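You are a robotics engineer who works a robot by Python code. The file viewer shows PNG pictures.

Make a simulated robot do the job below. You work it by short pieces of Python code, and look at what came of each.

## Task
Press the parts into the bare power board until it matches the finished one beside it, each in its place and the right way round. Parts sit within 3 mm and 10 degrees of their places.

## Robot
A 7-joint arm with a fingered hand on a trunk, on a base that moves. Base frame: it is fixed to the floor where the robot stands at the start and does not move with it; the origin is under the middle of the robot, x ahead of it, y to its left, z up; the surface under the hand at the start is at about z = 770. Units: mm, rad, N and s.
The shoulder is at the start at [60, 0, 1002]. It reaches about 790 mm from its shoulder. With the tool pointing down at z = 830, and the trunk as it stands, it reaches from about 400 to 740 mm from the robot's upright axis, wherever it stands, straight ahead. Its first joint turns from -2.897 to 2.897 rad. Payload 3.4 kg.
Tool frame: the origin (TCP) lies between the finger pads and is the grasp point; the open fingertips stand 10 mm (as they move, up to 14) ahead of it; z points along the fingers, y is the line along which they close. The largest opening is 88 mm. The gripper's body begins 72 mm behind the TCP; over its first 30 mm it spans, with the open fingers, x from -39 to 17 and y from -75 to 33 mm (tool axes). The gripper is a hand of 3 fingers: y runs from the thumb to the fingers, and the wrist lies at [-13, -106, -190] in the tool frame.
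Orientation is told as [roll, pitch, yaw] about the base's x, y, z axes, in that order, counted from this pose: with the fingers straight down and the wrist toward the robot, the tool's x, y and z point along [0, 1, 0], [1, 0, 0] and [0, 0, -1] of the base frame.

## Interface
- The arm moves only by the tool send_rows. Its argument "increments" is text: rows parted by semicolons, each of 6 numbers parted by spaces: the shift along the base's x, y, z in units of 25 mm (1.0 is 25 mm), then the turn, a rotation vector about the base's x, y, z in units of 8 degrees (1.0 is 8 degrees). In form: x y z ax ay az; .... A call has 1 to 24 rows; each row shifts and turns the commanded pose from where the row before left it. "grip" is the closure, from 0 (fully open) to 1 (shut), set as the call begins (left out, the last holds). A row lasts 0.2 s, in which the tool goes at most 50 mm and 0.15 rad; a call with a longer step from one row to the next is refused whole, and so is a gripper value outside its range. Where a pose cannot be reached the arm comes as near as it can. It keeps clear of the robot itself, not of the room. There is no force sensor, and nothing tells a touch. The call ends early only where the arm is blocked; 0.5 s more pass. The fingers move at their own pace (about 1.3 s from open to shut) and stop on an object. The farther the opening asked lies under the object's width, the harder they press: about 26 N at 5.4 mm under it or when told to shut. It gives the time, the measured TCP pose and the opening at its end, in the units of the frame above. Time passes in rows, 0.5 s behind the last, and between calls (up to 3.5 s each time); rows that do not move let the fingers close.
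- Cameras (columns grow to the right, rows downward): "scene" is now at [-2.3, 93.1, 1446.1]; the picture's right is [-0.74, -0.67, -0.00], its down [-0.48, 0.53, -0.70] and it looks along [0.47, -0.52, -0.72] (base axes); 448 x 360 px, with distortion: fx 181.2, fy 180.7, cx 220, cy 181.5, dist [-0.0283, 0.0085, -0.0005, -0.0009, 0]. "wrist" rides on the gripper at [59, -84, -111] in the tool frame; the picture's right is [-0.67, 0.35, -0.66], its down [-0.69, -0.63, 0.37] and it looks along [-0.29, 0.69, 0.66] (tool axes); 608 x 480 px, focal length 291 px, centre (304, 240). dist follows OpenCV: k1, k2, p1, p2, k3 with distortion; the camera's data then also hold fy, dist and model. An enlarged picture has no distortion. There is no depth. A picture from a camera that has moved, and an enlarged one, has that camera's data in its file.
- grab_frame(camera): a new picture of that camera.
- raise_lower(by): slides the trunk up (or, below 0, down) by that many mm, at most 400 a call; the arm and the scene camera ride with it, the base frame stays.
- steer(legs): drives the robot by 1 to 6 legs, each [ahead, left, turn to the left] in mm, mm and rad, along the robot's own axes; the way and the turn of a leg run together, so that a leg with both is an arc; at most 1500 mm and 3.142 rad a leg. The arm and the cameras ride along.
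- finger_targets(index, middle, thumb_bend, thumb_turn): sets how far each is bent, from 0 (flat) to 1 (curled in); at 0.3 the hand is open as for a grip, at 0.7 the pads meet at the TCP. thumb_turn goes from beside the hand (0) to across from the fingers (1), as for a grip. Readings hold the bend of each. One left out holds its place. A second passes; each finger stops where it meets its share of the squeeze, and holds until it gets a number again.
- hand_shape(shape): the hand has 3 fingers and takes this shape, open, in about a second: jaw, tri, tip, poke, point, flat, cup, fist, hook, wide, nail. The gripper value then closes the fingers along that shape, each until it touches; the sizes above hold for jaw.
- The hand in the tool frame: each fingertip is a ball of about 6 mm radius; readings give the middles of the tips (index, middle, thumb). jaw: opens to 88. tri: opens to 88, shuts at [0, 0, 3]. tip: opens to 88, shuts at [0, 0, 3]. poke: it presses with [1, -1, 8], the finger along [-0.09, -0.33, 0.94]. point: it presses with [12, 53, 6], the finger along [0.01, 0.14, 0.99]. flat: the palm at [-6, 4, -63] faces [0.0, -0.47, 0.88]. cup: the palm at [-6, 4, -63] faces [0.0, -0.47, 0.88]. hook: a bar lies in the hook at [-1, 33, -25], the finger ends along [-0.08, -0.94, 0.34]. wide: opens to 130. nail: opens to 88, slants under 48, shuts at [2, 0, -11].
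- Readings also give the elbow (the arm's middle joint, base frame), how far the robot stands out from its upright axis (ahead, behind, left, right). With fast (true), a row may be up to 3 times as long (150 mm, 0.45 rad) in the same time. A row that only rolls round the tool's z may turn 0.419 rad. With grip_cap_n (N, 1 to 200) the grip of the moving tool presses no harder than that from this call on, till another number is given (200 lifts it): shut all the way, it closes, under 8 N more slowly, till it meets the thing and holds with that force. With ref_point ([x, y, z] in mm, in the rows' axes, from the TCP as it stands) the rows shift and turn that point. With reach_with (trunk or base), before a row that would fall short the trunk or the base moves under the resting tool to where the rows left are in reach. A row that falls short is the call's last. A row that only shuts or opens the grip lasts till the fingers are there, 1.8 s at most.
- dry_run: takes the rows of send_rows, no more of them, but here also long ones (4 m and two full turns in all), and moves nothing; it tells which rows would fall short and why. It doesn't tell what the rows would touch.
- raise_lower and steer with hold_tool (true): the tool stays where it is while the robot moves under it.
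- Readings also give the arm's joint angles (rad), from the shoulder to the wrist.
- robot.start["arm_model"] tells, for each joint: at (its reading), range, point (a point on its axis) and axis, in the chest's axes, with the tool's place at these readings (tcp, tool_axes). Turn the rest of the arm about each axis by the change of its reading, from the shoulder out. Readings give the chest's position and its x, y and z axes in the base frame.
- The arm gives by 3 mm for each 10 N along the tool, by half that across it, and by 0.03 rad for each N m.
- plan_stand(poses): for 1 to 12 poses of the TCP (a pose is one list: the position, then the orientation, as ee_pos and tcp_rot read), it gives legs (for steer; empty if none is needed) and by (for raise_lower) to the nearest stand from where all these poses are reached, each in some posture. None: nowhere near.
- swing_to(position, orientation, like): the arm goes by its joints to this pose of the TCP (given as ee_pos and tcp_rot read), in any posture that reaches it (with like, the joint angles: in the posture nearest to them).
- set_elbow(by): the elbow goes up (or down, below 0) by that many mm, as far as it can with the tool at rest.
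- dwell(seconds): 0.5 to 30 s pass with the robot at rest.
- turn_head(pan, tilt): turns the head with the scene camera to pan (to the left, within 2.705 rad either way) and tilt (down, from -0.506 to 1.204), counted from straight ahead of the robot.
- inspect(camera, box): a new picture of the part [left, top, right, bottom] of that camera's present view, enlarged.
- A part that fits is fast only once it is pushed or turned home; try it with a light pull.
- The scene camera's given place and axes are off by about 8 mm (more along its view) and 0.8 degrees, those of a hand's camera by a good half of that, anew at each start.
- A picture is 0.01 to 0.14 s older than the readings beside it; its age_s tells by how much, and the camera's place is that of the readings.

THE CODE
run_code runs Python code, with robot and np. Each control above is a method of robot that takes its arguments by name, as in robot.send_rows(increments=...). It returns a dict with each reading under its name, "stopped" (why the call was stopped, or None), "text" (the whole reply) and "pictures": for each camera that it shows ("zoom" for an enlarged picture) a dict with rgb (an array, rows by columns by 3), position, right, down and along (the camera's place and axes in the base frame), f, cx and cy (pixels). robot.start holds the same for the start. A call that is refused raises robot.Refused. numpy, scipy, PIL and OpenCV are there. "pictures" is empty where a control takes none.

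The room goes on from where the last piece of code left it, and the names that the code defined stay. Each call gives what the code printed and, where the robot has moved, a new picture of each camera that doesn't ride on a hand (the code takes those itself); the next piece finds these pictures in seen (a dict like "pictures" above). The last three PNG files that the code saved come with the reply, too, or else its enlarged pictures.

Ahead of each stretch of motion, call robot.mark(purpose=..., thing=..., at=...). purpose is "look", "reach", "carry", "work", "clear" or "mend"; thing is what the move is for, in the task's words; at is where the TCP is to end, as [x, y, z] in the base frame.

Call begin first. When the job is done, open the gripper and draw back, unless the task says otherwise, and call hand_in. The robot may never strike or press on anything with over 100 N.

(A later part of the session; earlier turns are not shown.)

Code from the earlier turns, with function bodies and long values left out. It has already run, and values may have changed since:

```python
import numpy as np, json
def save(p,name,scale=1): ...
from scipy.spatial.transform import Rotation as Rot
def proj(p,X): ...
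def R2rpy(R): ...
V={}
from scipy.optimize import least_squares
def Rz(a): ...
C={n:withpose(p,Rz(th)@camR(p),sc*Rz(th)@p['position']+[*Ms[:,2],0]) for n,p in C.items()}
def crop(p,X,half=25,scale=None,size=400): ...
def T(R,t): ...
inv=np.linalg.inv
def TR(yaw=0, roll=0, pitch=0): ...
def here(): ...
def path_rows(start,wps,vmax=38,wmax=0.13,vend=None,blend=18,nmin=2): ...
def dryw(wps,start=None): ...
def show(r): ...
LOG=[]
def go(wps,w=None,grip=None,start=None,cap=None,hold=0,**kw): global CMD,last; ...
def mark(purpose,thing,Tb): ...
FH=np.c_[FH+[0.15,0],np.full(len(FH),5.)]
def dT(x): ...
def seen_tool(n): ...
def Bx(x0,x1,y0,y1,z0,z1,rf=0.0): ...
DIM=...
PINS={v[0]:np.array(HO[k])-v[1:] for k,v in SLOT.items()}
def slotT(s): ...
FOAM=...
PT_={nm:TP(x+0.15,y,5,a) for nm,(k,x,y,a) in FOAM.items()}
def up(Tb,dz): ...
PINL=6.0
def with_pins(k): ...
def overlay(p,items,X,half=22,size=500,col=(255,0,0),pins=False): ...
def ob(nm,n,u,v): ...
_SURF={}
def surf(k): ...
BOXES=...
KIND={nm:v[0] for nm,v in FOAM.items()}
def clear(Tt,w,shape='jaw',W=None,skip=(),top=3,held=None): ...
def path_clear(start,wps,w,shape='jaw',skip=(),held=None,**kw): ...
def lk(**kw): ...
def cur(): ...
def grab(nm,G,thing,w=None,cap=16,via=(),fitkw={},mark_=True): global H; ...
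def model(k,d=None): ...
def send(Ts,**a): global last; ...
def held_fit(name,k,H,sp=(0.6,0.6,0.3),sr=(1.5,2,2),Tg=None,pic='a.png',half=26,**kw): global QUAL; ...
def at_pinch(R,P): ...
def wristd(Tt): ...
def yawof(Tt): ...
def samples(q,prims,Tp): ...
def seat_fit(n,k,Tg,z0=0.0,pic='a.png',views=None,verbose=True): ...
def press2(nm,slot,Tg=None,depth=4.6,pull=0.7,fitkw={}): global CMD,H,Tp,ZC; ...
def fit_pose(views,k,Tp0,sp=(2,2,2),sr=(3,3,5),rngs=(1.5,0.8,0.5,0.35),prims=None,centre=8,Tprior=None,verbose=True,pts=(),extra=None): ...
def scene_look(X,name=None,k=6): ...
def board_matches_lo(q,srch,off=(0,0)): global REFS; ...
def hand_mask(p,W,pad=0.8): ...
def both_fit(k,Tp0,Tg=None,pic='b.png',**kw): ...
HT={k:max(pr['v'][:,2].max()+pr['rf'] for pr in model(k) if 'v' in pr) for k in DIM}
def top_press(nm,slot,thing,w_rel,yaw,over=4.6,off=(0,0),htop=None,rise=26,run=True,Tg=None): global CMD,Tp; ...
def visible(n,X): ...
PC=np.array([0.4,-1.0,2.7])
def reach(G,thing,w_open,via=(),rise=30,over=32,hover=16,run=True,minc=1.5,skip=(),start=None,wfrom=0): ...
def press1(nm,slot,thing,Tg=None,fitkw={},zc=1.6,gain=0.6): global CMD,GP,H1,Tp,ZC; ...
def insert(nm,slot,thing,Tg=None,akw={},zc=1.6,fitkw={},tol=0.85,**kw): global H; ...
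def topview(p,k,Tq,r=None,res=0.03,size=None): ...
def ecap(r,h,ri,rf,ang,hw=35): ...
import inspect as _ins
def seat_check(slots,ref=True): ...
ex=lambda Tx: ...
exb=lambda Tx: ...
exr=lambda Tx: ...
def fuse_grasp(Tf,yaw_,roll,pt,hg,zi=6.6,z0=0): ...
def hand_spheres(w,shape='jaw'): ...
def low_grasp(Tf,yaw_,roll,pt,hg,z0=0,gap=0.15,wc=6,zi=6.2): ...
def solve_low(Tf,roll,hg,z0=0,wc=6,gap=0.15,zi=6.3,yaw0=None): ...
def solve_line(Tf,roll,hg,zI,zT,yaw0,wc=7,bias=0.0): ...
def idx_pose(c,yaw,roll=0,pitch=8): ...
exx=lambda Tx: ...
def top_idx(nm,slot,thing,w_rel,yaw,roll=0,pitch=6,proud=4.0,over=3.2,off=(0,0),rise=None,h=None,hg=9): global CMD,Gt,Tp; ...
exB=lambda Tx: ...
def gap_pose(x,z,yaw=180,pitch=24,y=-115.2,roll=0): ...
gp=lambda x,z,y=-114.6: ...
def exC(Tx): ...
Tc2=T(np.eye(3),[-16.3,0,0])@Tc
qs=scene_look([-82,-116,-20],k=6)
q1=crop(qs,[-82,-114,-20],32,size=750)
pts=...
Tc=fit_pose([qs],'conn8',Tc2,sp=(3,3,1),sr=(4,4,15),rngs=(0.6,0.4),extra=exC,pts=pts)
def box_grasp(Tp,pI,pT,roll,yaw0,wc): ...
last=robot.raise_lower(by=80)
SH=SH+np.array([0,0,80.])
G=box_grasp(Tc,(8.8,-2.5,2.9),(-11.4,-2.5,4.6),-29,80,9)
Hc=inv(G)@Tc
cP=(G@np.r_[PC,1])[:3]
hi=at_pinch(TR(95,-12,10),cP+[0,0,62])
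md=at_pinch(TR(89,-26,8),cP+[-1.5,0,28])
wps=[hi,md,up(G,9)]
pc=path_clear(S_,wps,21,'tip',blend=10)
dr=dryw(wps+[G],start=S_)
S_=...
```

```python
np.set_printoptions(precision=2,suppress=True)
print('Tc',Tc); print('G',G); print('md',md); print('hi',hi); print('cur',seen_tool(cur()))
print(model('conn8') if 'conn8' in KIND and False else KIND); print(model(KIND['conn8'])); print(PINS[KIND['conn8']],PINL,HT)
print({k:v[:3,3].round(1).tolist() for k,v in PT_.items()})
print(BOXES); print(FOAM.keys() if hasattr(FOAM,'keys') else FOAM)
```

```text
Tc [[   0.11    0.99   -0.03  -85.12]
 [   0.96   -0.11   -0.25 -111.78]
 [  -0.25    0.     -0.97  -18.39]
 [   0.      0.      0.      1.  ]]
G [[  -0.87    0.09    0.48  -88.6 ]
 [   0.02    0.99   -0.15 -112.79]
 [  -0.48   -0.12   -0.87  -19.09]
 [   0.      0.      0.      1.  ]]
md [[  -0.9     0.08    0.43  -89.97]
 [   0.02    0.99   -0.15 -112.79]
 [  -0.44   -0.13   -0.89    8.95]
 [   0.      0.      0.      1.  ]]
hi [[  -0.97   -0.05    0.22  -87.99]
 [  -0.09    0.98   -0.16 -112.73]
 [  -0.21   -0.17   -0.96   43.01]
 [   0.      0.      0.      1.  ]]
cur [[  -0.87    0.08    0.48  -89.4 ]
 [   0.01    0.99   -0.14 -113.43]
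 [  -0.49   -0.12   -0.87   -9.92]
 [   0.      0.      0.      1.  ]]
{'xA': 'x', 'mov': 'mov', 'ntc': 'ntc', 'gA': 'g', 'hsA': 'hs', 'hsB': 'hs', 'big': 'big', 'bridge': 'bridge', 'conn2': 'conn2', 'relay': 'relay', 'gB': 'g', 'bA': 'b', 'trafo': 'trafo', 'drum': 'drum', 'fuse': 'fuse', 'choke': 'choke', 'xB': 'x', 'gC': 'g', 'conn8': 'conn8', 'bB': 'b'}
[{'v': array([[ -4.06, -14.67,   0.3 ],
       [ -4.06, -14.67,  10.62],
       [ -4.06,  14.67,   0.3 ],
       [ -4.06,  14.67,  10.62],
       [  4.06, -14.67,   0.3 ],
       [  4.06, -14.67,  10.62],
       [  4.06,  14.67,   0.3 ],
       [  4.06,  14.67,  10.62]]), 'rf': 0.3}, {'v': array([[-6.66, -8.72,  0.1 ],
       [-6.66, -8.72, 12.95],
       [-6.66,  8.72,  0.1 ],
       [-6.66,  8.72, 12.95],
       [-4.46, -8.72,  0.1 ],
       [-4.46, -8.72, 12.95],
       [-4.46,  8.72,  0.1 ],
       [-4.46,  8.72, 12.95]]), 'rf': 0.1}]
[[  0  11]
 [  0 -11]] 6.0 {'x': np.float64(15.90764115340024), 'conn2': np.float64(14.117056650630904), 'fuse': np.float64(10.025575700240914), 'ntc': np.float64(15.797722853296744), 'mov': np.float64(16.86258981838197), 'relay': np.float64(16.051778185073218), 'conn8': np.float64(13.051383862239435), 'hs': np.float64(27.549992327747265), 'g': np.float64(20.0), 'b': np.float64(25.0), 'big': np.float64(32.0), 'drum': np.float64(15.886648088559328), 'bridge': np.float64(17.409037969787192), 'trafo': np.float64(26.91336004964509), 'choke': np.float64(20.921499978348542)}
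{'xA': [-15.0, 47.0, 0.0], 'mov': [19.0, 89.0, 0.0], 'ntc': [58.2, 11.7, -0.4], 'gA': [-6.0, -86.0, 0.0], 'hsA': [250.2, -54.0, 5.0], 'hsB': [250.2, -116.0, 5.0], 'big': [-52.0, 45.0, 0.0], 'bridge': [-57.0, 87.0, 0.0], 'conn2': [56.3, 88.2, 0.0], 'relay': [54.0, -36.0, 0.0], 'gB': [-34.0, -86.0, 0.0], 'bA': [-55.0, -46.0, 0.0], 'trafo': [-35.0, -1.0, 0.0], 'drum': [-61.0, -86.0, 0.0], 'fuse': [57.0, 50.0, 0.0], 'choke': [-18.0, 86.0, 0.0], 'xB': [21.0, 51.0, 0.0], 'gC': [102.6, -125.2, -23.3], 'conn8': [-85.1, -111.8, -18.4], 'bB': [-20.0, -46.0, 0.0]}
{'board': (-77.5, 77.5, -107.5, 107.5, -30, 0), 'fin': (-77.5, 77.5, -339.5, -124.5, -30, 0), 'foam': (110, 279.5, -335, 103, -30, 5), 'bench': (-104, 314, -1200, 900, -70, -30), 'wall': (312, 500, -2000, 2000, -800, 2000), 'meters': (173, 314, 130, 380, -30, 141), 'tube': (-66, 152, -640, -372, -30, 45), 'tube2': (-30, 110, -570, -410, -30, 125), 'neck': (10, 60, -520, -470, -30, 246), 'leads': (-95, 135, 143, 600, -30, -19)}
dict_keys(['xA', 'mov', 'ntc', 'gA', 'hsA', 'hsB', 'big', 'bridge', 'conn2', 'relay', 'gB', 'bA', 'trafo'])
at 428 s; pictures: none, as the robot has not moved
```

```python
print(clear(G,23,'tip',skip=('conn8',)))
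Tp=grab('conn8',G,'8-pin connector',cap=9,fitkw=dict(sp=(1.0,1.0,1.0),sr=(4,4,4)))
print(inv(Tc)@Tp)
```

```text
[(0.3, 'bench', 'itip'), (2.2, 'board', 'itip'), (4.4, 'fin', 'tdist')]
t 429.0 stopped None | B [ -89.13 -112.88  -17.63] rpy [-29.42   6.82  85.38] w 23.6 tips [[0.1, 16.7, 3.3], [-6.6, -3.2, -39.8], [0.6, -17.3, 1.8]] q [1.117, 0.916, 0.552, 2.478, -0.878, -0.358, -1.491] trunk 1082.3
t 430.5 stopped None | B [ -89.06 -112.67  -17.83] rpy [-29.42   6.71  85.38] w 7.3 tips [[-0.2, 9.9, 2.8], [-6.4, -2.7, -42.9], [-0.6, -9.4, 2.3]] q [1.117, 0.918, 0.552, 2.478, -0.878, -0.36, -1.491] trunk 1082.2
p155 n 29 15 5 [] err 0.09 sd [0.08 0.04 0.06] tool [ -88.76 -111.44  -18.09] [-29.43   6.72  85.34] -read [ 0.3   1.23 -0.27] [-0.02 -0.01 -0.04]
conn8 pos [ -85.43 -111.84  -18.59] rpy [176.66  15.32  84.03] inl ['18/97'] med 0.13 sd [2.18 3.47 2.9 ] [0.74 0.64 0.47]
  part in tool [-2.66 -0.06  2.09] u [ 0.44 -0.15  0.89] y [-0.9  -0.01  0.44]
[[ 1.    0.01 -0.02 -0.04]
 [-0.01  1.    0.06 -0.3 ]
 [ 0.02 -0.06  1.    0.21]
 [ 0.    0.    0.    1.  ]]
at 430 s; pictures: scene, b.png
```

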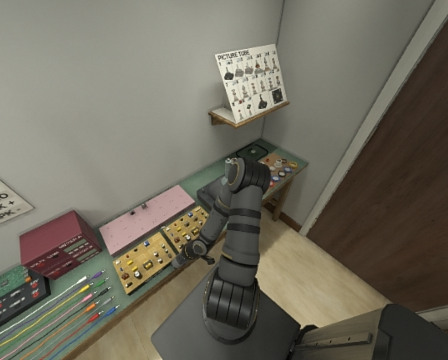

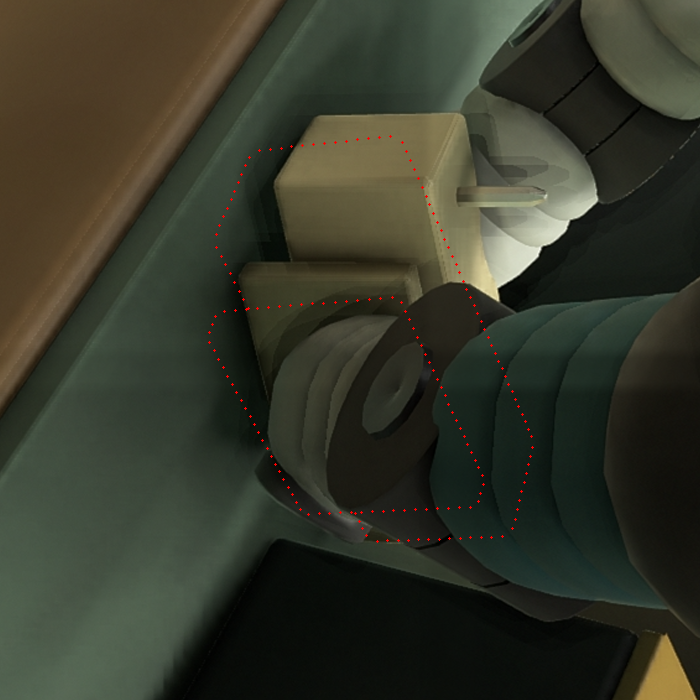

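```python
q=crop(C['p155z'],(Tc@[0,0,6,1])[:3],half=26,size=900); save(q,'a.png')
```

```text
at 430 s; pictures: a.png
```

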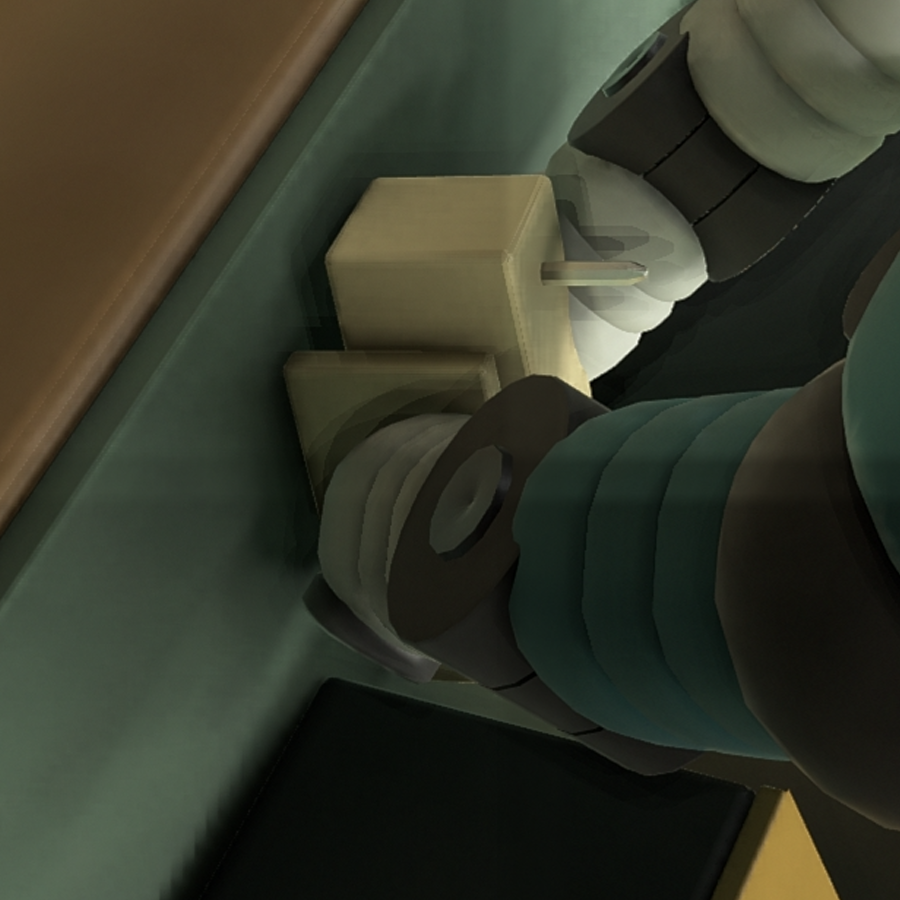

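```python
pts=[(q,(-4.25,-14.85,0.1),(508,255),0.25),(q,(4.25,-14.85,0.1),(547,178),0.25),(q,(4.25,-14.85,10.8),(375,180),0.25),(q,(-4.25,-14.85,10.8),(328,260),0.25),(q,(-6.7,-8.75,13),(286,369),0.3),(q,(0,-11,-6),(648,272),0.2),(q,(0,-11,0),(543,270),0.3)]
S_=seen_tool('p155')
def ex(Tx):
    tI,tT=V['p155']['tips'][0],V['p155']['tips'][2]; a=inv(Tx)@S_
    return [((a@np.r_[tI,1])[0]+(a@np.r_[tT,1])[0]+2.4)/1.2]
Tp=fit_pose([C['p155z']],'conn8',Tc,sp=(4,4,4),sr=(15,15,15),rngs=(0.5,0.35),pts=pts,extra=ex)
H=inv(S_)@Tp; print(H); a=inv(H)
print([(a@np.r_[t,1])[:3] for t in V['p155']['tips']]); print(Tp)
save(overlay(C['p155z'],[('conn8',Tp)],(Tc@[0,0,6,1])[:3],half=26,size=900,pins=True),'a.png')
```

```text
conn8 pos [ -84.29 -110.16  -17.7 ] rpy [179.98  15.54  72.32] inl ['62/99'] med 0.04 sd [0.79 1.07 1.05] [0.52 0.28 0.25]
[[-0.11 -0.84  0.54 -4.08]
 [ 0.96 -0.22 -0.15  1.59]
 [ 0.24  0.5   0.83  1.63]
 [ 0.    0.    0.    1.  ]]
[array([ 7.86, -4.51,  1.84]), array([-14.68, -19.42, -37.6 ]), array([-10.82,  -0.11,   4.04])]
[[   0.29    0.95   -0.08  -84.29]
 [   0.92   -0.3    -0.26 -110.16]
 [  -0.27    0.     -0.96  -17.7 ]
 [   0.      0.      0.      1.  ]]
at 430 s; pictures: a.png
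```

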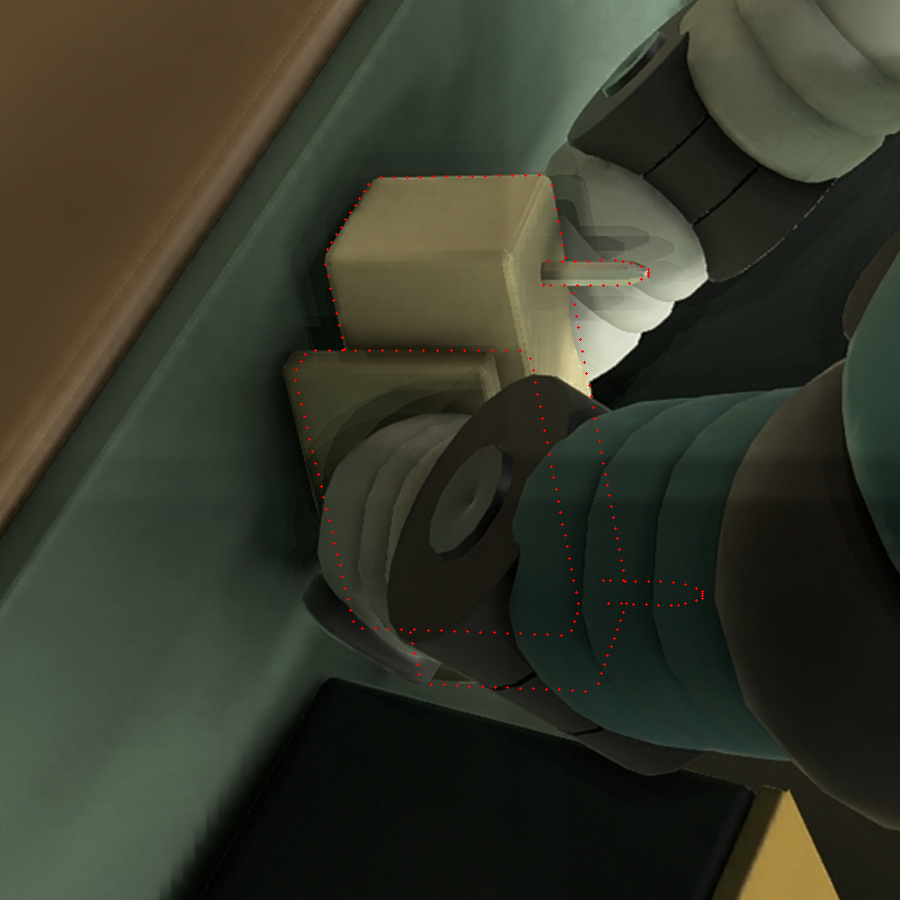

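```python
PT_['conn8']=Tp.copy()
S_=seen_tool('p155')
for psi in (0,-15,15,30):
    e=Rz(np.radians(psi))@[1,0,0]
    Ts_=T(np.c_[e,[0,0,-1],np.cross(e,[0,0,-1])],[150,-10,20])
    G1=Ts_@inv(H)
    print(psi,'rpy',yawof(G1),wristd(G1),clear(G1,20,'tip',skip=('conn8',),top=4))
    print(G1[:3])
    for r in (-45,-50,-55):
        G2=box_grasp(Ts_,(8.8,0,7),(-11.4,0,7),r,psi,9); print('   ',r,wristd(G2),clear(G2,20,'tip',skip=('conn8',),top=2))
        P=slotT('conn8')@inv(Ts_)@G2; print('      place',yawof(P),wristd(P),clear(up(P,3.5),17,'tip',skip=('conn8',),top=4))
print(FH)
```

```text
0 rpy -9 438 [(5.7, 'foam', 'nail'), (11.2, 'F_choke', 'wrist'), (16.4, 'F_mov', 'wrist'), (17.1, 'F_x1', 'wrist')]
[[ -0.11   0.96   0.24 147.62]
 [  0.54  -0.15   0.83  -8.93]
 [  0.84   0.22  -0.5   23.87]]
yaw -0.0 pitch -3.1 index [158.7  -3.   20. ] thumb [138.7  -3.   20. ]
    -45 498 [(6.0, 'foam', 'nail'), (29.3, 'conn2', 'cam')]
      place -2 375 [(1.0, 'board', 'nail'), (18.1, 'fin', 'mcurl'), (20.3, 'F_conn2', 'mcurl'), (20.7, 'gA', 'tprox')]
yaw -0.0 pitch -3.1 index [158.7  -3.   20. ] thumb [138.7  -3.   20. ]
    -50 508 [(6.4, 'foam', 'nail'), (22.2, 'conn2', 'cam')]
      place -2 367 [(0.8, 'board', 'nail'), (20.4, 'fin', 'mcurl'), (20.5, 'gA', 'tprox'), (23.1, 'F_conn2', 'mcurl')]
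yaw -0.0 pitch -3.1 index [158.7  -3.   20. ] thumb [138.7  -3.   20. ]
    -55 517 [(6.9, 'foam', 'nail'), (15.1, 'conn2', 'cam')]
      place -2 359 [(0.6, 'board', 'nail'), (20.4, 'gA', 'tprox'), (22.8, 'fin', 'mcurl'), (25.1, 'F_conn2', 'mcurl')]
-15 rpy -24 410 [(5.7, 'foam', 'nail'), (13.0, 'F_choke', 'wrist'), (13.9, 'gB', 'wrist'), (15.5, 'gA', 'flange')]
[[  0.03   0.89   0.45 147.98]
 [  0.55  -0.39   0.74  -8.35]
 [  0.84   0.22  -0.5   23.87]]
yaw -15.0 pitch -3.1 index [160.2  -5.5  20. ] thumb [140.9  -0.3  20. ]
    -45 542 [(6.0, 'foam', 'nail'), (37.2, 'meters', 'flange')]
      place -2 375 [(1.0, 'board', 'nail'), (18.1, 'fin', 'mcurl'), (20.3, 'F_conn2', 'mcurl'), (20.7, 'gA', 'tprox')]
yaw -15.0 pitch -3.1 index [160.2  -5.5  20. ] thumb [140.9  -0.3  20. ]
    -50 553 [(6.4, 'foam', 'nail'), (31.9, 'meters', 'flange')]
      place -2 367 [(0.8, 'board', 'nail'), (20.4, 'fin', 'mcurl'), (20.5, 'gA', 'tprox'), (23.1, 'F_conn2', 'mcurl')]
yaw -15.0 pitch -3.1 index [160.2  -5.5  20. ] thumb [140.9  -0.3  20. ]
    -55 565 [(6.9, 'foam', 'nail'), (27.6, 'meters', 'flange')]
      place -2 359 [(0.6, 'board', 'nail'), (20.4, 'gA', 'tprox'), (22.8, 'fin', 'mcurl'), (25.1, 'F_conn2', 'mcurl')]
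15 rpy 6 479 [(5.7, 'foam', 'nail'), (8.5, 'F_hs1', 'wrist'), (16.6, 'F_x1', 'wrist'), (18.3, 'F_conn2', 'flange')]
[[ -0.25   0.97   0.02 147.42]
 [  0.49   0.11   0.87  -9.58]
 [  0.84   0.22  -0.5   23.87]]
yaw 15.0 pitch -3.1 index [156.6  -1.   20. ] thumb [137.3  -6.2  20. ]
    -45 457 [(6.0, 'foam', 'nail'), (20.1, 'mov', 'cam')]
      place -2 375 [(1.0, 'board', 'nail'), (18.1, 'fin', 'mcurl'), (20.3, 'F_conn2', 'mcurl'), (20.7, 'gA', 'tprox')]
yaw 15.0 pitch -3.1 index [156.6  -1.   20. ] thumb [137.3  -6.2  20. ]
    -50 464 [(6.4, 'foam', 'nail'), (9.5, 'mov', 'cam')]
      place -2 367 [(0.8, 'board', 'nail'), (20.4, 'fin', 'mcurl'), (20.5, 'gA', 'tprox'), (23.1, 'F_conn2', 'mcurl')]
yaw 15.0 pitch -3.1 index [156.6  -1.   20. ] thumb [137.3  -6.2  20. ]
    -55 471 [(-1.2, 'mov', 'cam'), (6.9, 'foam', 'nail')]
      place -2 359 [(0.6, 'board', 'nail'), (20.4, 'gA', 'tprox'), (22.8, 'fin', 'mcurl'), (25.1, 'F_conn2', 'mcurl')]
30 rpy 21 527 [(5.7, 'foam', 'nail'), (23.0, 'F_ntc', 'wrist'), (31.6, 'fin', 'wrist'), (32.2, 'F_fuse', 'wrist')]
[[ -0.37   0.91  -0.21 147.4 ]
 [  0.41   0.35   0.84 -10.26]
 [  0.84   0.22  -0.5   23.87]]
yaw 30.0 pitch -3.1 index [154.    0.4  20. ] thumb [136.7  -9.6  20. ]
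    -45 423 [(6.0, 'foam', 'nail'), (23.1, 'xA', 'cam')]
      place -2 375 [(1.0, 'board', 'nail'), (18.1, 'fin', 'mcurl'), (20.3, 'F_conn2', 'mcurl'), (20.7, 'gA', 'tprox')]
yaw 30.0 pitch -3.1 index [154.    0.4  20. ] thumb [136.7  -9.6  20. ]
    -50 427 [(6.4, 'foam', 'nail'), (12.8, 'xA', 'cam')]
      place -2 367 [(0.8, 'board', 'nail'), (20.4, 'fin', 'mcurl'), (20.5, 'gA', 'tprox'), (23.1, 'F_conn2', 'mcurl')]
yaw 30.0 pitch -3.1 index [154.    0.4  20. ] thumb [136.7  -9.6  20. ]
    -55 431 [(2.8, 'xA', 'cam'), (5.4, 'xB', 'cam')]
      place -2 359 [(0.6, 'board', 'nail'), (20.4, 'gA', 'tprox'), (22.8, 'fin', 'mcurl'), (25.1, 'F_conn2', 'mcurl')]
[[ 250.15   11.      5.  ]
 [ 250.15    5.      5.  ]
 [ 195.15   11.75    5.  ]
 [ 195.15    4.25    5.  ]
 [ 195.15  -43.      5.  ]
 [ 195.15  -65.      5.  ]
 [ 145.15 -109.      5.  ]
 [ 145.15 -123.      5.  ]
 [ 135.15 -109.      5.  ]
 [ 135.15 -123.      5.  ]
 [ 140.15 -170.5     5.  ]
 [ 140.15 -185.5     5.  ]
 [ 252.9    70.      5.  ]
 [ 247.4    70.      5.  ]
 [ 140.15   77.5     5.  ]
 [ 140.15   62.5     5.  ]
 [ 140.15   11.75    5.  ]
 [ 140.15    4.25    5.  ]
 [ 250.15 -236.      5.  ]
 [ 250.15 -244.      5.  ]
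 [ 200.15 -234.      5.  ]
 [ 190.15 -234.      5.  ]
 [ 195.15 -247.      5.  ]
 [ 137.4   -54.      5.  ]
 [ 142.9   -54.      5.  ]
 [ 134.15 -291.      5.  ]
 [ 146.15 -291.      5.  ]
 [ 129.15 -313.      5.  ]
 [ 151.15 -313.      5.  ]
 [ 140.15 -242.75    5.  ]
 [ 140.15 -237.25    5.  ]
 [ 195.15 -305.75    5.  ]
 [ 195.15 -298.25    5.  ]
 [ 195.15 -111.      5.  ]
 [ 195.15 -121.      5.  ]
 [ 242.65 -178.      5.  ]
 [ 257.65 -178.      5.  ]
 [ 198.9    70.      5.  ]
 [ 191.4    70.      5.  ]]
at 430 s; pictures: none, as the robot has not moved
```

```python
psi=28; e=Rz(np.radians(psi))@[1,0,0]; Ts_=T(np.c_[e,[0,0,-1],np.cross(e,[0,0,-1])],[152,-14,20]); G1=Ts_@inv(H)
md_=T(S_[:3,:3],S_[:3,3]+[-0.8,0,14]); 
wps=[md_,md,hi,T(TR(55,20,8),[40,-70,95]),up(G1,55),up(G1,9)]
print(path_clear(up(S_,3),wps,11,'tip',skip=('conn8',),held=('conn8',H),blend=14,vmax=34)); print(dryw(wps,start=S_))
Ts=path_rows(S_,wps,blend=14,vmax=34); print(len(Ts),[wristd(t) for t in Ts])
G2=box_grasp(Ts_,(8.8,0,7),(-11.4,0,7),-47,psi,9)
mid=[]
for s in (0.25,0.5,0.75,1):
    Rm=Rot.from_rotvec(s*Rot.from_matrix(G2[:3,:3]@G1[:3,:3].T).as_rotvec()).as_matrix()@G1[:3,:3]
    mid.append(at_pinch(Rm,(Ts_@[-1.3,-1,5,1])[:3]))
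print(dryw(wps+[G1]+mid,start=S_)); print([wristd(t) for t in mid])
```

```text
[(0.7, 'board', 'held'), (2.8, 'fin', 'held'), (6.8, 'bench', 'held'), (9.0, 'foam', 'held')]
every row is in reach
22 [252, 247, 246, 261, 282, 306, 330, 354, 377, 400, 423, 442, 453, 463, 471, 479, 486, 493, 499, 507, 516, 519]
yaw 28.0 pitch -3.1 index [156.4  -3.7  20. ] thumb [138.7 -13.1  20. ]
every row is in reach
[473, 433, 416, 429]
at 430 s; pictures: scene
```

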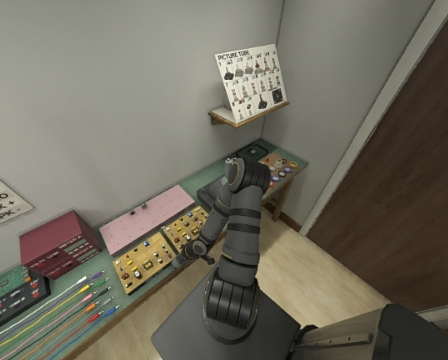

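```python
md_=T(S_[:3,:3],S_[:3,3]+[-1.2,-1.0,12])
mark('carry','8-pin connector',G1)
go([md_,md],start=S_,blend=6,vmax=12); n=lk()
Tp,H2=held_fit(n,'conn8',H,prims=with_pins('conn8'),sp=(1,1,1),sr=(3,3,3))
```

```text
t 432.2 stopped None | B [ -89.3  -112.39    7.87] rpy [-26.1    7.45  85.26] w 7.4 tips [[1.2, 11.0, 4.1], [-6.8, -1.7, -47.0], [-0.6, -9.4, 2.3]] q [1.232, 0.822, 0.707, 2.515, -0.927, -0.202, -1.347] trunk 1082.2
p156 n 65 23 14 [] err 0.12 sd [0.05 0.04 0.06] tool [ -89.33 -112.98    8.41] [-25.98   7.36  85.16] -read [-0.03 -0.59  0.54] [ 0.1   0.11 -0.12]
conn8 pos [ -85.44 -112.32    8.73] rpy [-177.46   15.64   70.84] inl ['89/128'] med 0.07 sd [0.6  0.89 1.1 ] [0.59 0.31 0.27]
p156 inl 0.71 pos [ -86.14 -112.85    9.42] rpy [-177.96   15.52   70.98] change [-1.65 -0.94 -0.38] [-0.8   1.47  1.53]
  quality 0.68 in-hand change [-0.76 -0.4   0.04] [-0.26  1.37  1.67]
at 432 s; pictures: scene, a.png
```

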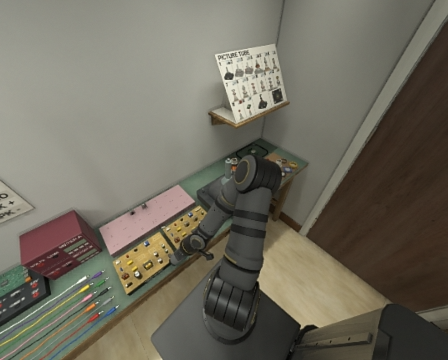

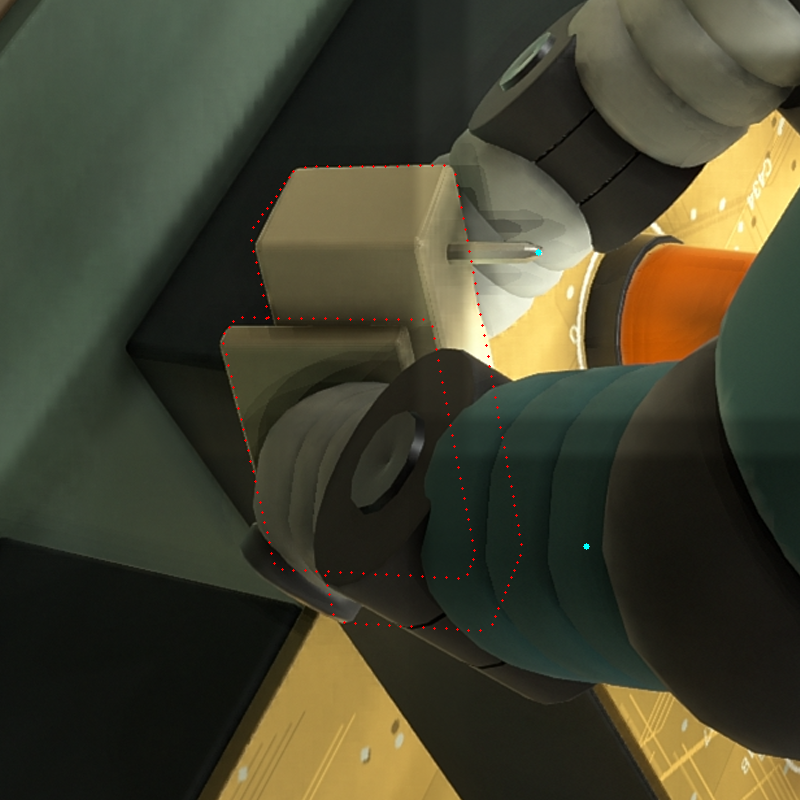

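```python
S_=seen_tool(cur()); wps=[hi,T(TR(55,20,8),[40,-70,95]),up(G1,55),up(G1,9)]
print(path_clear(S_,wps,11,'tip',skip=('conn8',),held=('conn8',H),blend=14,vmax=34)); dr=dryw(wps,start=S_); print(dr)
if 'every row' in dr:
    go(wps,start=S_,blend=14,vmax=34); n=lk()
    Tp,H2=held_fit(n,'conn8',H,prims=with_pins('conn8'),sp=(1,1,1),sr=(3,3,3))
```

```text
[(2.0, 'fin', 'held'), (4.6, 'board', 'held'), (9.0, 'foam', 'held'), (16.2, 'drum', 'imid')]
every row is in reach
t 436.7 stopped None | B [150.56 -15.69  31.19] rpy [ 59.   -13.03  19.09] w 7.3 tips [[-0.4, 10.3, 3.5], [-6.8, -1.7, -47.0], [0.7, -9.2, 2.7]] q [0.944, 1.881, 1.244, 1.108, -0.084, 0.726, -0.857] trunk 1084.0
p157 n 80 0 14 [] err 0.17 sd [0.05 0.04 0.06] tool [150.45 -15.2   31.76] [ 59.09 -12.95  19.18] -read [-0.11  0.48  0.58] [0.06 0.11 0.11]
conn8 pos [152.17 -15.23  28.2 ] rpy [-87.59  -4.6   25.75] inl ['90/120'] med 0.07 sd [0.88 1.11 1.23] [0.58 0.38 0.29]
  quality 0.75 in-hand change [-0.87 -0.3   0.25] [ 2.28  2.   -4.61]
at 437 s; pictures: scene, a.png
```

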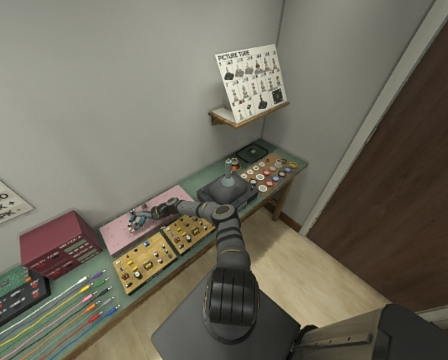

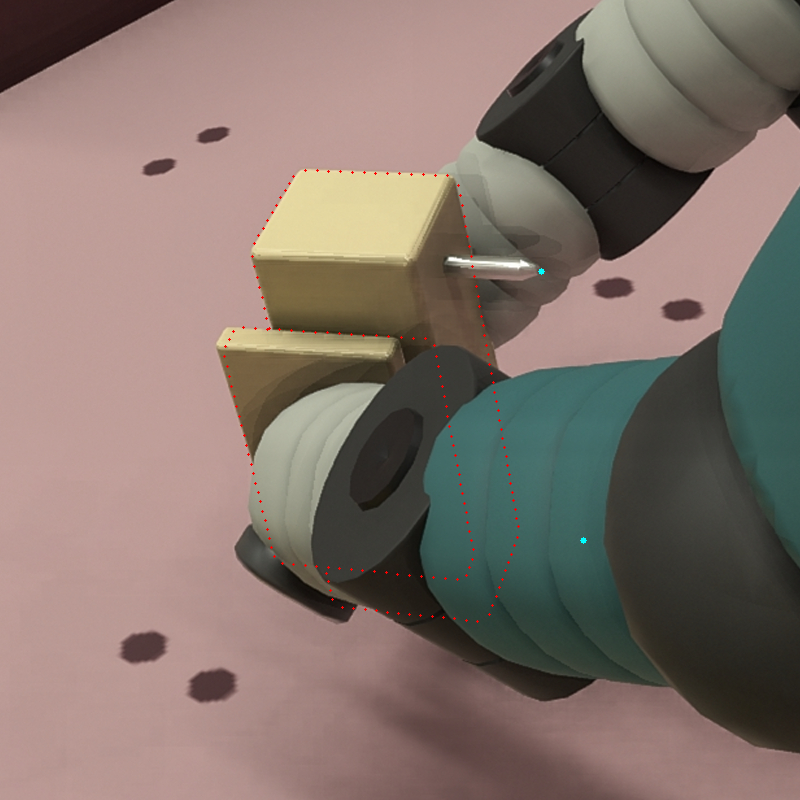

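```python
qs=scene_look(Tp[:3,3]); save(overlay(qs,[('conn8',Tp)],Tp[:3,3],half=30,size=800,pins=True),'b.png')
q=crop(C['p157z'],(Tp@[0,-6,5,1])[:3],half=15,size=900); save(q,'a.png')
```

```text
scene matches 121 err 0.05494663241123358
at 437 s; pictures: b.png, a.png
```

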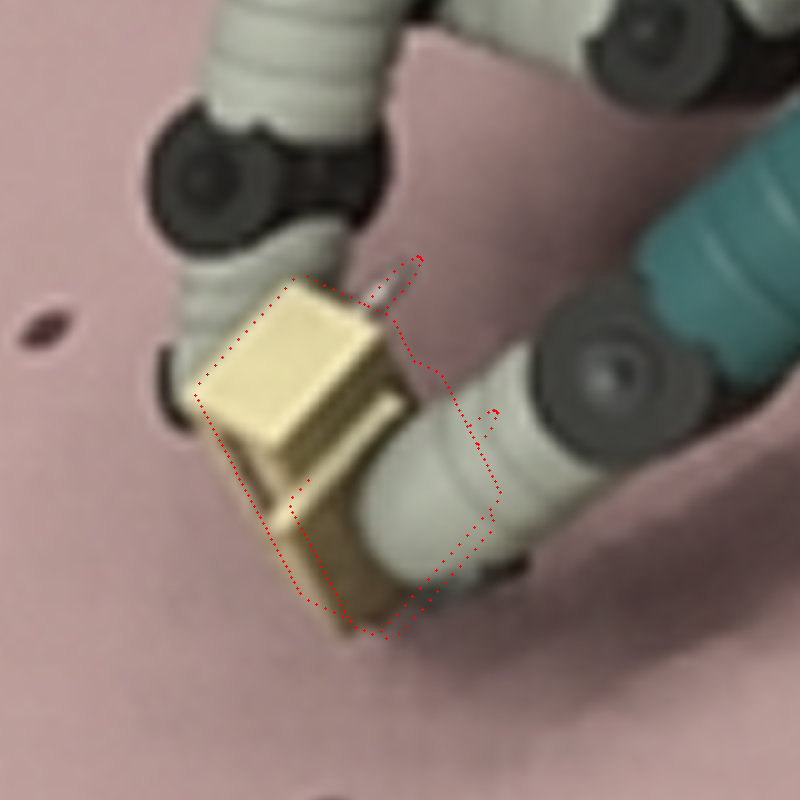

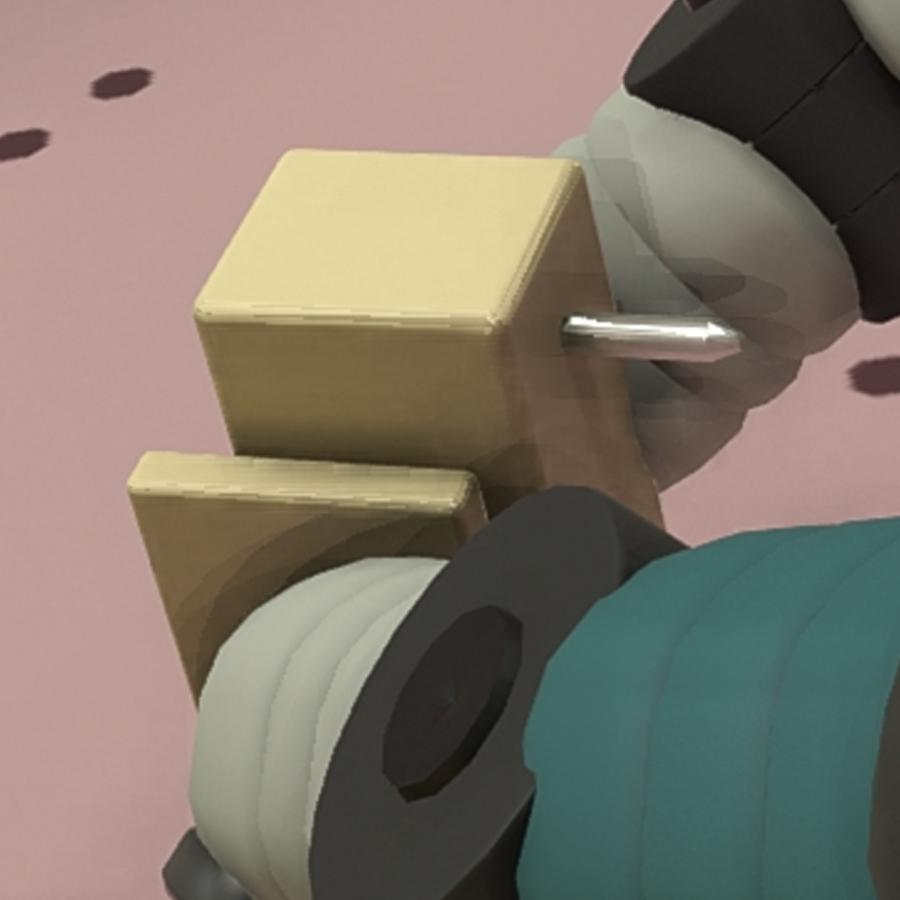

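```python
qs2=crop(qs,Tp[:3,3],30,size=800)
def cpts(d):
    a,b,h,l0,l1,lw,lt=d
    return [(q,(-a,-b,0),(503,329),0.12),(q,(a,-b,0),(582,160),0.12),(q,(a,-b,h),(287,149),0.12),(q,(-a,-b,h),(193,313),0.12),
            (q,(-a-lt,-lw,l1),(127,492),0.12),(q,(-a-lt,-lw,l0),(461,512),0.15),(q,(-a,-lw,l1),(147,451),0.15),(q,(-a,-lw,l0),(477,471),0.2),(q,(0,-11,0),(568,332),0.15),(q,(0,-11,-6),(744,342),0.15),
            (qs2,(a,-b,0),(294,278),0.3),(qs2,(-a,-b,0),(382,327),0.3),(qs2,(-a,-b,h),(273,449),0.3),(qs2,(a,-b,h),(189,398),0.3),(qs2,(-a-lt,-lw,l0),(408,404),0.4),(qs2,(-a-lt,-lw,l1),(283,535),0.4)]
d0=np.array([4.5,15,11,2,13,9,2.])
def f(x):
    Tx=Tp@dT(x[:6]); r=[]
    for qq,P,uv,sg in cpts(x[6:]):
        W=(Tx@[*P,1])[:3]; r.append((proj(qq,W)-uv)/(qq['f']/((W-qq['position'])@qq['along']))/sg)
    return np.r_[np.concatenate(r),(x[6:]-d0)/0.4]
s=least_squares(f,np.r_[np.zeros(6),d0]); print(s.x,s.fun.round(1)); Tq=Tp@dT(s.x[:6]); print(Tq, np.sqrt(np.diag(inv(s.jac.T@s.jac))))
print(DIM['conn8'])
```

```text
[-0.03  0.03 -0.06  1.41  0.47  0.06  4.29 14.84 10.74  2.09 13.92  8.79  2.06] [-0.2 -0.2  0.2  0.1 -0.6  0.5 -0.1  0.2 -0.1 -0.  -0.2  0.2  0.7 -0.2  0.5 -0.2 -0.3  0.5 -0.6  0.1 -0.4 -0.4  0.6  0.3  0.6 -0.9 -1.5 -1.2 -0.6 -0.4  0.4 -0.7 -0.5
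 -0.4 -0.6  0.2  2.3 -0.5  0.2]
[[  0.91   0.12  -0.4  153.44]
 [  0.4    0.07   0.91 -14.52]
 [  0.14  -0.99   0.01  27.85]
 [  0.     0.     0.     1.  ]] [0.01 0.01 0.02 0.28 0.18 0.22 0.09 0.15 0.11 0.15 0.17 0.19 0.16]
[np.float64(4.364848466506196), np.float64(14.969803432259932), np.float64(10.920205948573345), np.float64(6.761447632411942), np.float64(8.823847681996607), np.float64(13.051383862239435)]
at 437 s; pictures: none, as the robot has not moved
```

```python
_model1=model
def model(k,d=None):
    if k=='conn8': return [Bx(-4.4,4.4,-14.95,14.95,0,10.9,0.3),Bx(-6.5,-4.4,-8.9,8.9,2.0,13.85,0.2)]
    return _model1(k,d)
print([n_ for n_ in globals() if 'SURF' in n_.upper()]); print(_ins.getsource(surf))
S_=seen_tool(cur()); H=inv(S_)@Tq; print(H); print([(inv(H)@np.r_[t,1])[:3] for t in V[cur()]['tips']])
psi=24; e=Rz(np.radians(psi))@[1,0,0]; Ts_=T(np.c_[e,[0,0,-1],np.cross(e,[0,0,-1])],[153,-14.5,20]); G1=Ts_@inv(H)
print(yawof(G1),wristd(G1),clear(up(G1,-1),11,'tip',skip=('conn8',),top=4),clear(G1,21,'tip',skip=('conn8',),top=4)); print(dryw([up(G1,3),G1],start=S_))
```

```text
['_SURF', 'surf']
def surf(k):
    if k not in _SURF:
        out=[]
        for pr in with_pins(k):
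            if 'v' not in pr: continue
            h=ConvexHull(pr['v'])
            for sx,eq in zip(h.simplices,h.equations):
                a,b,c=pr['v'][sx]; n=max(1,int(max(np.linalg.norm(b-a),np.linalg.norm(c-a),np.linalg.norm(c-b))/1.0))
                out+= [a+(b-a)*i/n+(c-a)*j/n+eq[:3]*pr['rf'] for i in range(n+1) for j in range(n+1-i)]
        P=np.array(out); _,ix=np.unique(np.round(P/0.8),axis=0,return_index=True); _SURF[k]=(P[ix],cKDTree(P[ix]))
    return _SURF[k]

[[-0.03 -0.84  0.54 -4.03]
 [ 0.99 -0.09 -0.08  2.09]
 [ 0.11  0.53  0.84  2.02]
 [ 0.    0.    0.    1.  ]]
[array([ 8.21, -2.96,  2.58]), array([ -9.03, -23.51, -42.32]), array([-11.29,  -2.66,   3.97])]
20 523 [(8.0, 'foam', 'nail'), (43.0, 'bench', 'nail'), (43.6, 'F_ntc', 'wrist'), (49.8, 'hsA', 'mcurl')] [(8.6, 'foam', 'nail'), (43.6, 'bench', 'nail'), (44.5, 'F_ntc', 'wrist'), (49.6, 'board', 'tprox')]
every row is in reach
at 437 s; pictures: scene
```

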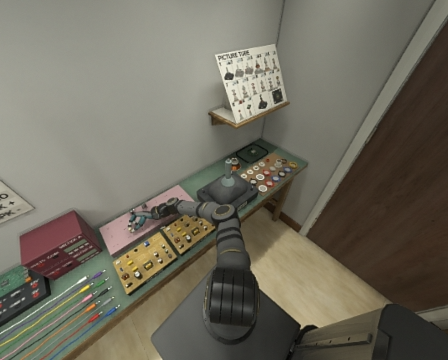

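```python
_SURF.pop('conn8',None)
mark('carry','8-pin connector',G1)
send([S_,up(G1,5.5),up(G1,2.5),up(G1,0.5),up(G1,-0.6)]); CMD=up(G1,-0.6); n=lk()
Tp,H2=both_fit('conn8',seen_tool(n)@H,sp=(1,1,1),sr=(3,3,3)); print(Tp)
save(overlay(C[n+'z'],[('conn8',Tp)],Tp[:3,3],half=26,size=700,pins=True),'a.png')
```

```text
t 437.8 stopped None | B [149.17 -14.94  24.09] rpy [57.63 -4.9  19.89] w 7.4 tips [[-0.4, 10.3, 3.5], [-6.8, -1.7, -47.0], [0.7, -9.2, 2.7]] q [0.885, 1.791, 1.162, 1.087, -0.084, 0.723, -0.702] trunk 1084.0
p158 n 88 0 10 [] err 0.17 sd [0.05 0.04 0.06] tool [149.87 -14.73  24.55] [57.67 -4.85 19.88] -read [0.7  0.21 0.46] [ 0.03  0.06 -0.  ]
scene matches 130 err 0.04984261079661905
conn8 pos [152.25 -14.21  20.18] rpy [-89.46   0.51  24.07] inl ['94/112', '58/154'] med 0.06 sd [0.77 0.88 1.03] [0.24 0.15 0.18]
[[  0.91  -0.01  -0.41 152.25]
 [  0.41   0.     0.91 -14.21]
 [ -0.01  -1.     0.01  20.18]
 [  0.     0.     0.     1.  ]]
at 438 s; pictures: scene, b.png, a.png
```

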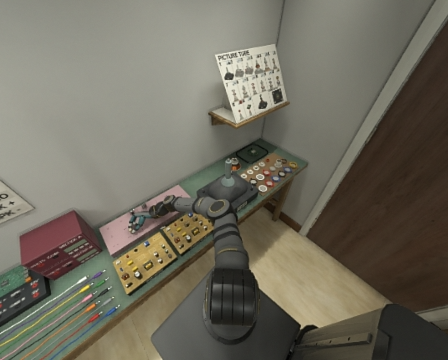

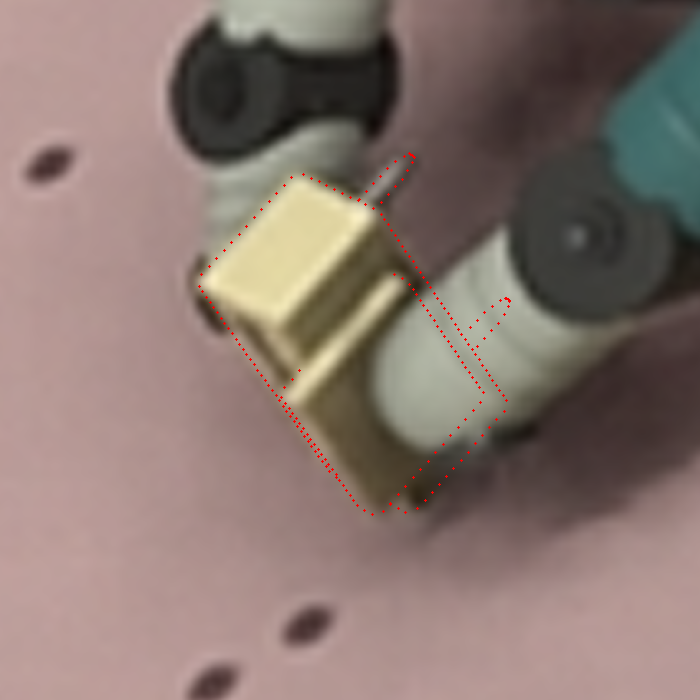

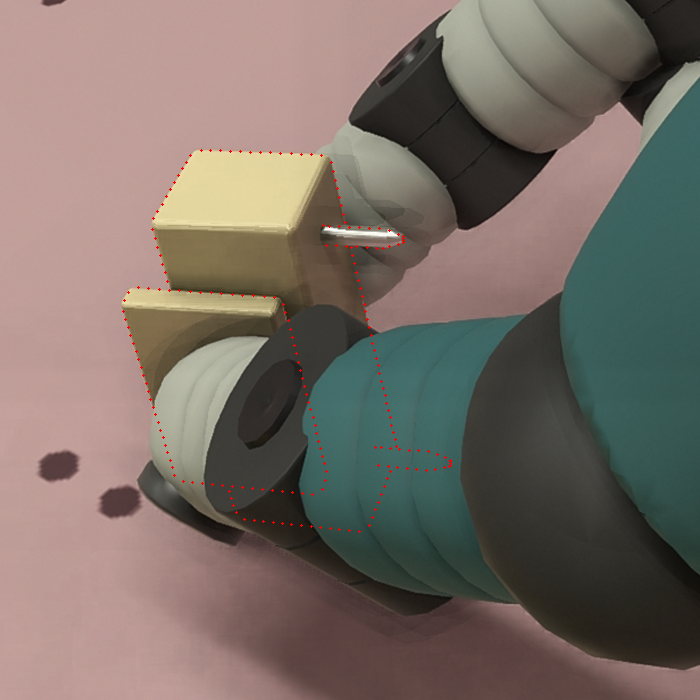

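```python
Tst=Tp.copy(); Tst[2,3]=20; PT_['conn8']=Tst
S_=seen_tool(cur()); psi=np.degrees(np.arctan2(Tst[1,0],Tst[0,0]))
G2=box_grasp(Tst,(9.0,0,8.2),(-11.4,0,8.2),-48,psi,9)
pc0=(S_@np.r_[PC,1])[:3]; pc1=(G2@np.r_[PC,1])[:3]; mid=[]
for s in (0.2,0.4,0.6,0.8):
    Rm=Rot.from_rotvec(s*Rot.from_matrix(G2[:3,:3]@S_[:3,:3].T).as_rotvec()).as_matrix()@S_[:3,:3]
    mid.append(at_pinch(Rm,pc0+s*(pc1-pc0)))
for w in (25,30): print(w,[clear(t,w,'tip',top=2) for t in [S_]+mid+[G2]])
print(dryw(mid+[G2],start=S_),[wristd(t) for t in mid+[G2]])
P=slotT('conn8')@inv(Tst)@G2; print('place',yawof(P),wristd(P),clear(up(P,3.5),17,'tip',skip=('conn8',),top=4))
```

```text
yaw 24.6 pitch -2.4 index [157.   -3.1  20. ] thumb [138.7 -11.3  20.2]
25 [[(5.7, 'conn8', 'itip'), (8.7, 'foam', 'nail')], [(6.0, 'conn8', 'itip'), (6.8, 'foam', 'nail')], [(6.2, 'foam', 'nail'), (6.3, 'conn8', 'itip')], [(6.0, 'conn8', 'mcurl'), (6.3, 'foam', 'nail')], [(5.8, 'foam', 'nail'), (6.3, 'conn8', 'mcurl')], [(6.2, 'conn8', 'tdist'), (6.5, 'foam', 'nail')]]
30 [[(8.2, 'conn8', 'itip'), (8.5, 'foam', 'nail')], [(6.6, 'foam', 'nail'), (8.3, 'conn8', 'mcurl')], [(6.0, 'foam', 'nail'), (7.6, 'conn8', 'mcurl')], [(6.0, 'conn8', 'mcurl'), (6.1, 'foam', 'nail')], [(5.6, 'foam', 'nail'), (6.3, 'conn8', 'mcurl')], [(6.4, 'conn8', 'mcurl'), (6.4, 'foam', 'nail')]]
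every row is in reach [484, 451, 430, 425, 439]
place -2 368 [(2.1, 'board', 'nail'), (20.7, 'fin', 'mcurl'), (20.9, 'gA', 'tprox'), (23.0, 'F_conn2', 'mcurl')]
at 438 s; pictures: scene
```

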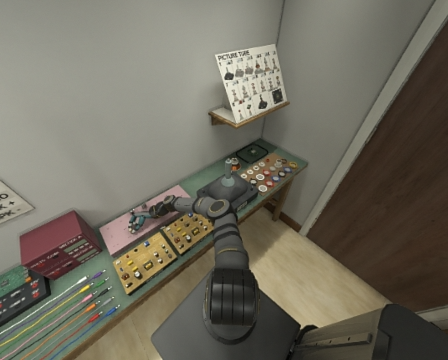

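```python
mark('reach','8-pin connector',G2)
send([CMD,S_,S_,S_,S_],grip=1-27/88)
go(mid+[G2],start=S_,blend=6,wmax=0.11); n=lk()
Tp,H2=both_fit('conn8',Tst,sp=(1,1,1),sr=(2,2,2)); print(Tp); print([(inv(H2)@np.r_[t,1])[:3] for t in V[n]['tips']])
save(overlay(C[n+'z'],[('conn8',Tp)],Tp[:3,3],half=26,size=700,pins=True),'a.png')
```

```text
t 439.2 stopped None | B [149.17 -14.94  24.49] rpy [57.74 -5.01 19.89] w 24.8 tips [[0.3, 20.3, 3.6], [-8.1, -2.1, -40.4], [-0.1, -19.9, 3.8]] q [0.887, 1.789, 1.162, 1.089, -0.084, 0.723, -0.702] trunk 1084.0
t 444.3 stopped None | B [145.14  -5.34  24.48] rpy [-47.86  -1.34  26.42] w 25.3 tips [[0.3, 20.3, 3.6], [-9.0, -2.5, -39.5], [-0.1, -19.9, 3.8]] q [-1.161, 1.478, -1.014, 1.644, 0.883, -0.014, -0.435] trunk 1082.9
p159 n 28 0 19 [] err 0.35 sd [0.02 0.02 0.03] tool [145.87  -4.98  22.71] [-47.94  -1.37  26.29] -read [ 0.73  0.37 -1.77] [-0.06 -0.06 -0.13]
scene matches 125 err 0.04491079894898354
conn8 pos [151.99 -14.29  20.05] rpy [-90.11  -0.21  23.9 ] inl ['149/149', '70/199'] med 0.07 sd [0.58 0.42 0.51] [0.18 0.1  0.21]
[[  0.91   0.    -0.41 151.99]
 [  0.41  -0.     0.91 -14.29]
 [  0.    -1.    -0.    20.05]
 [  0.     0.     0.     1.  ]]
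[array([18.63, -0.46,  9.37]), array([ -5.95, -35.82,  34.07]), array([-21.52,   0.2 ,   7.28])]
at 444 s; pictures: scene, b.png, a.png
```

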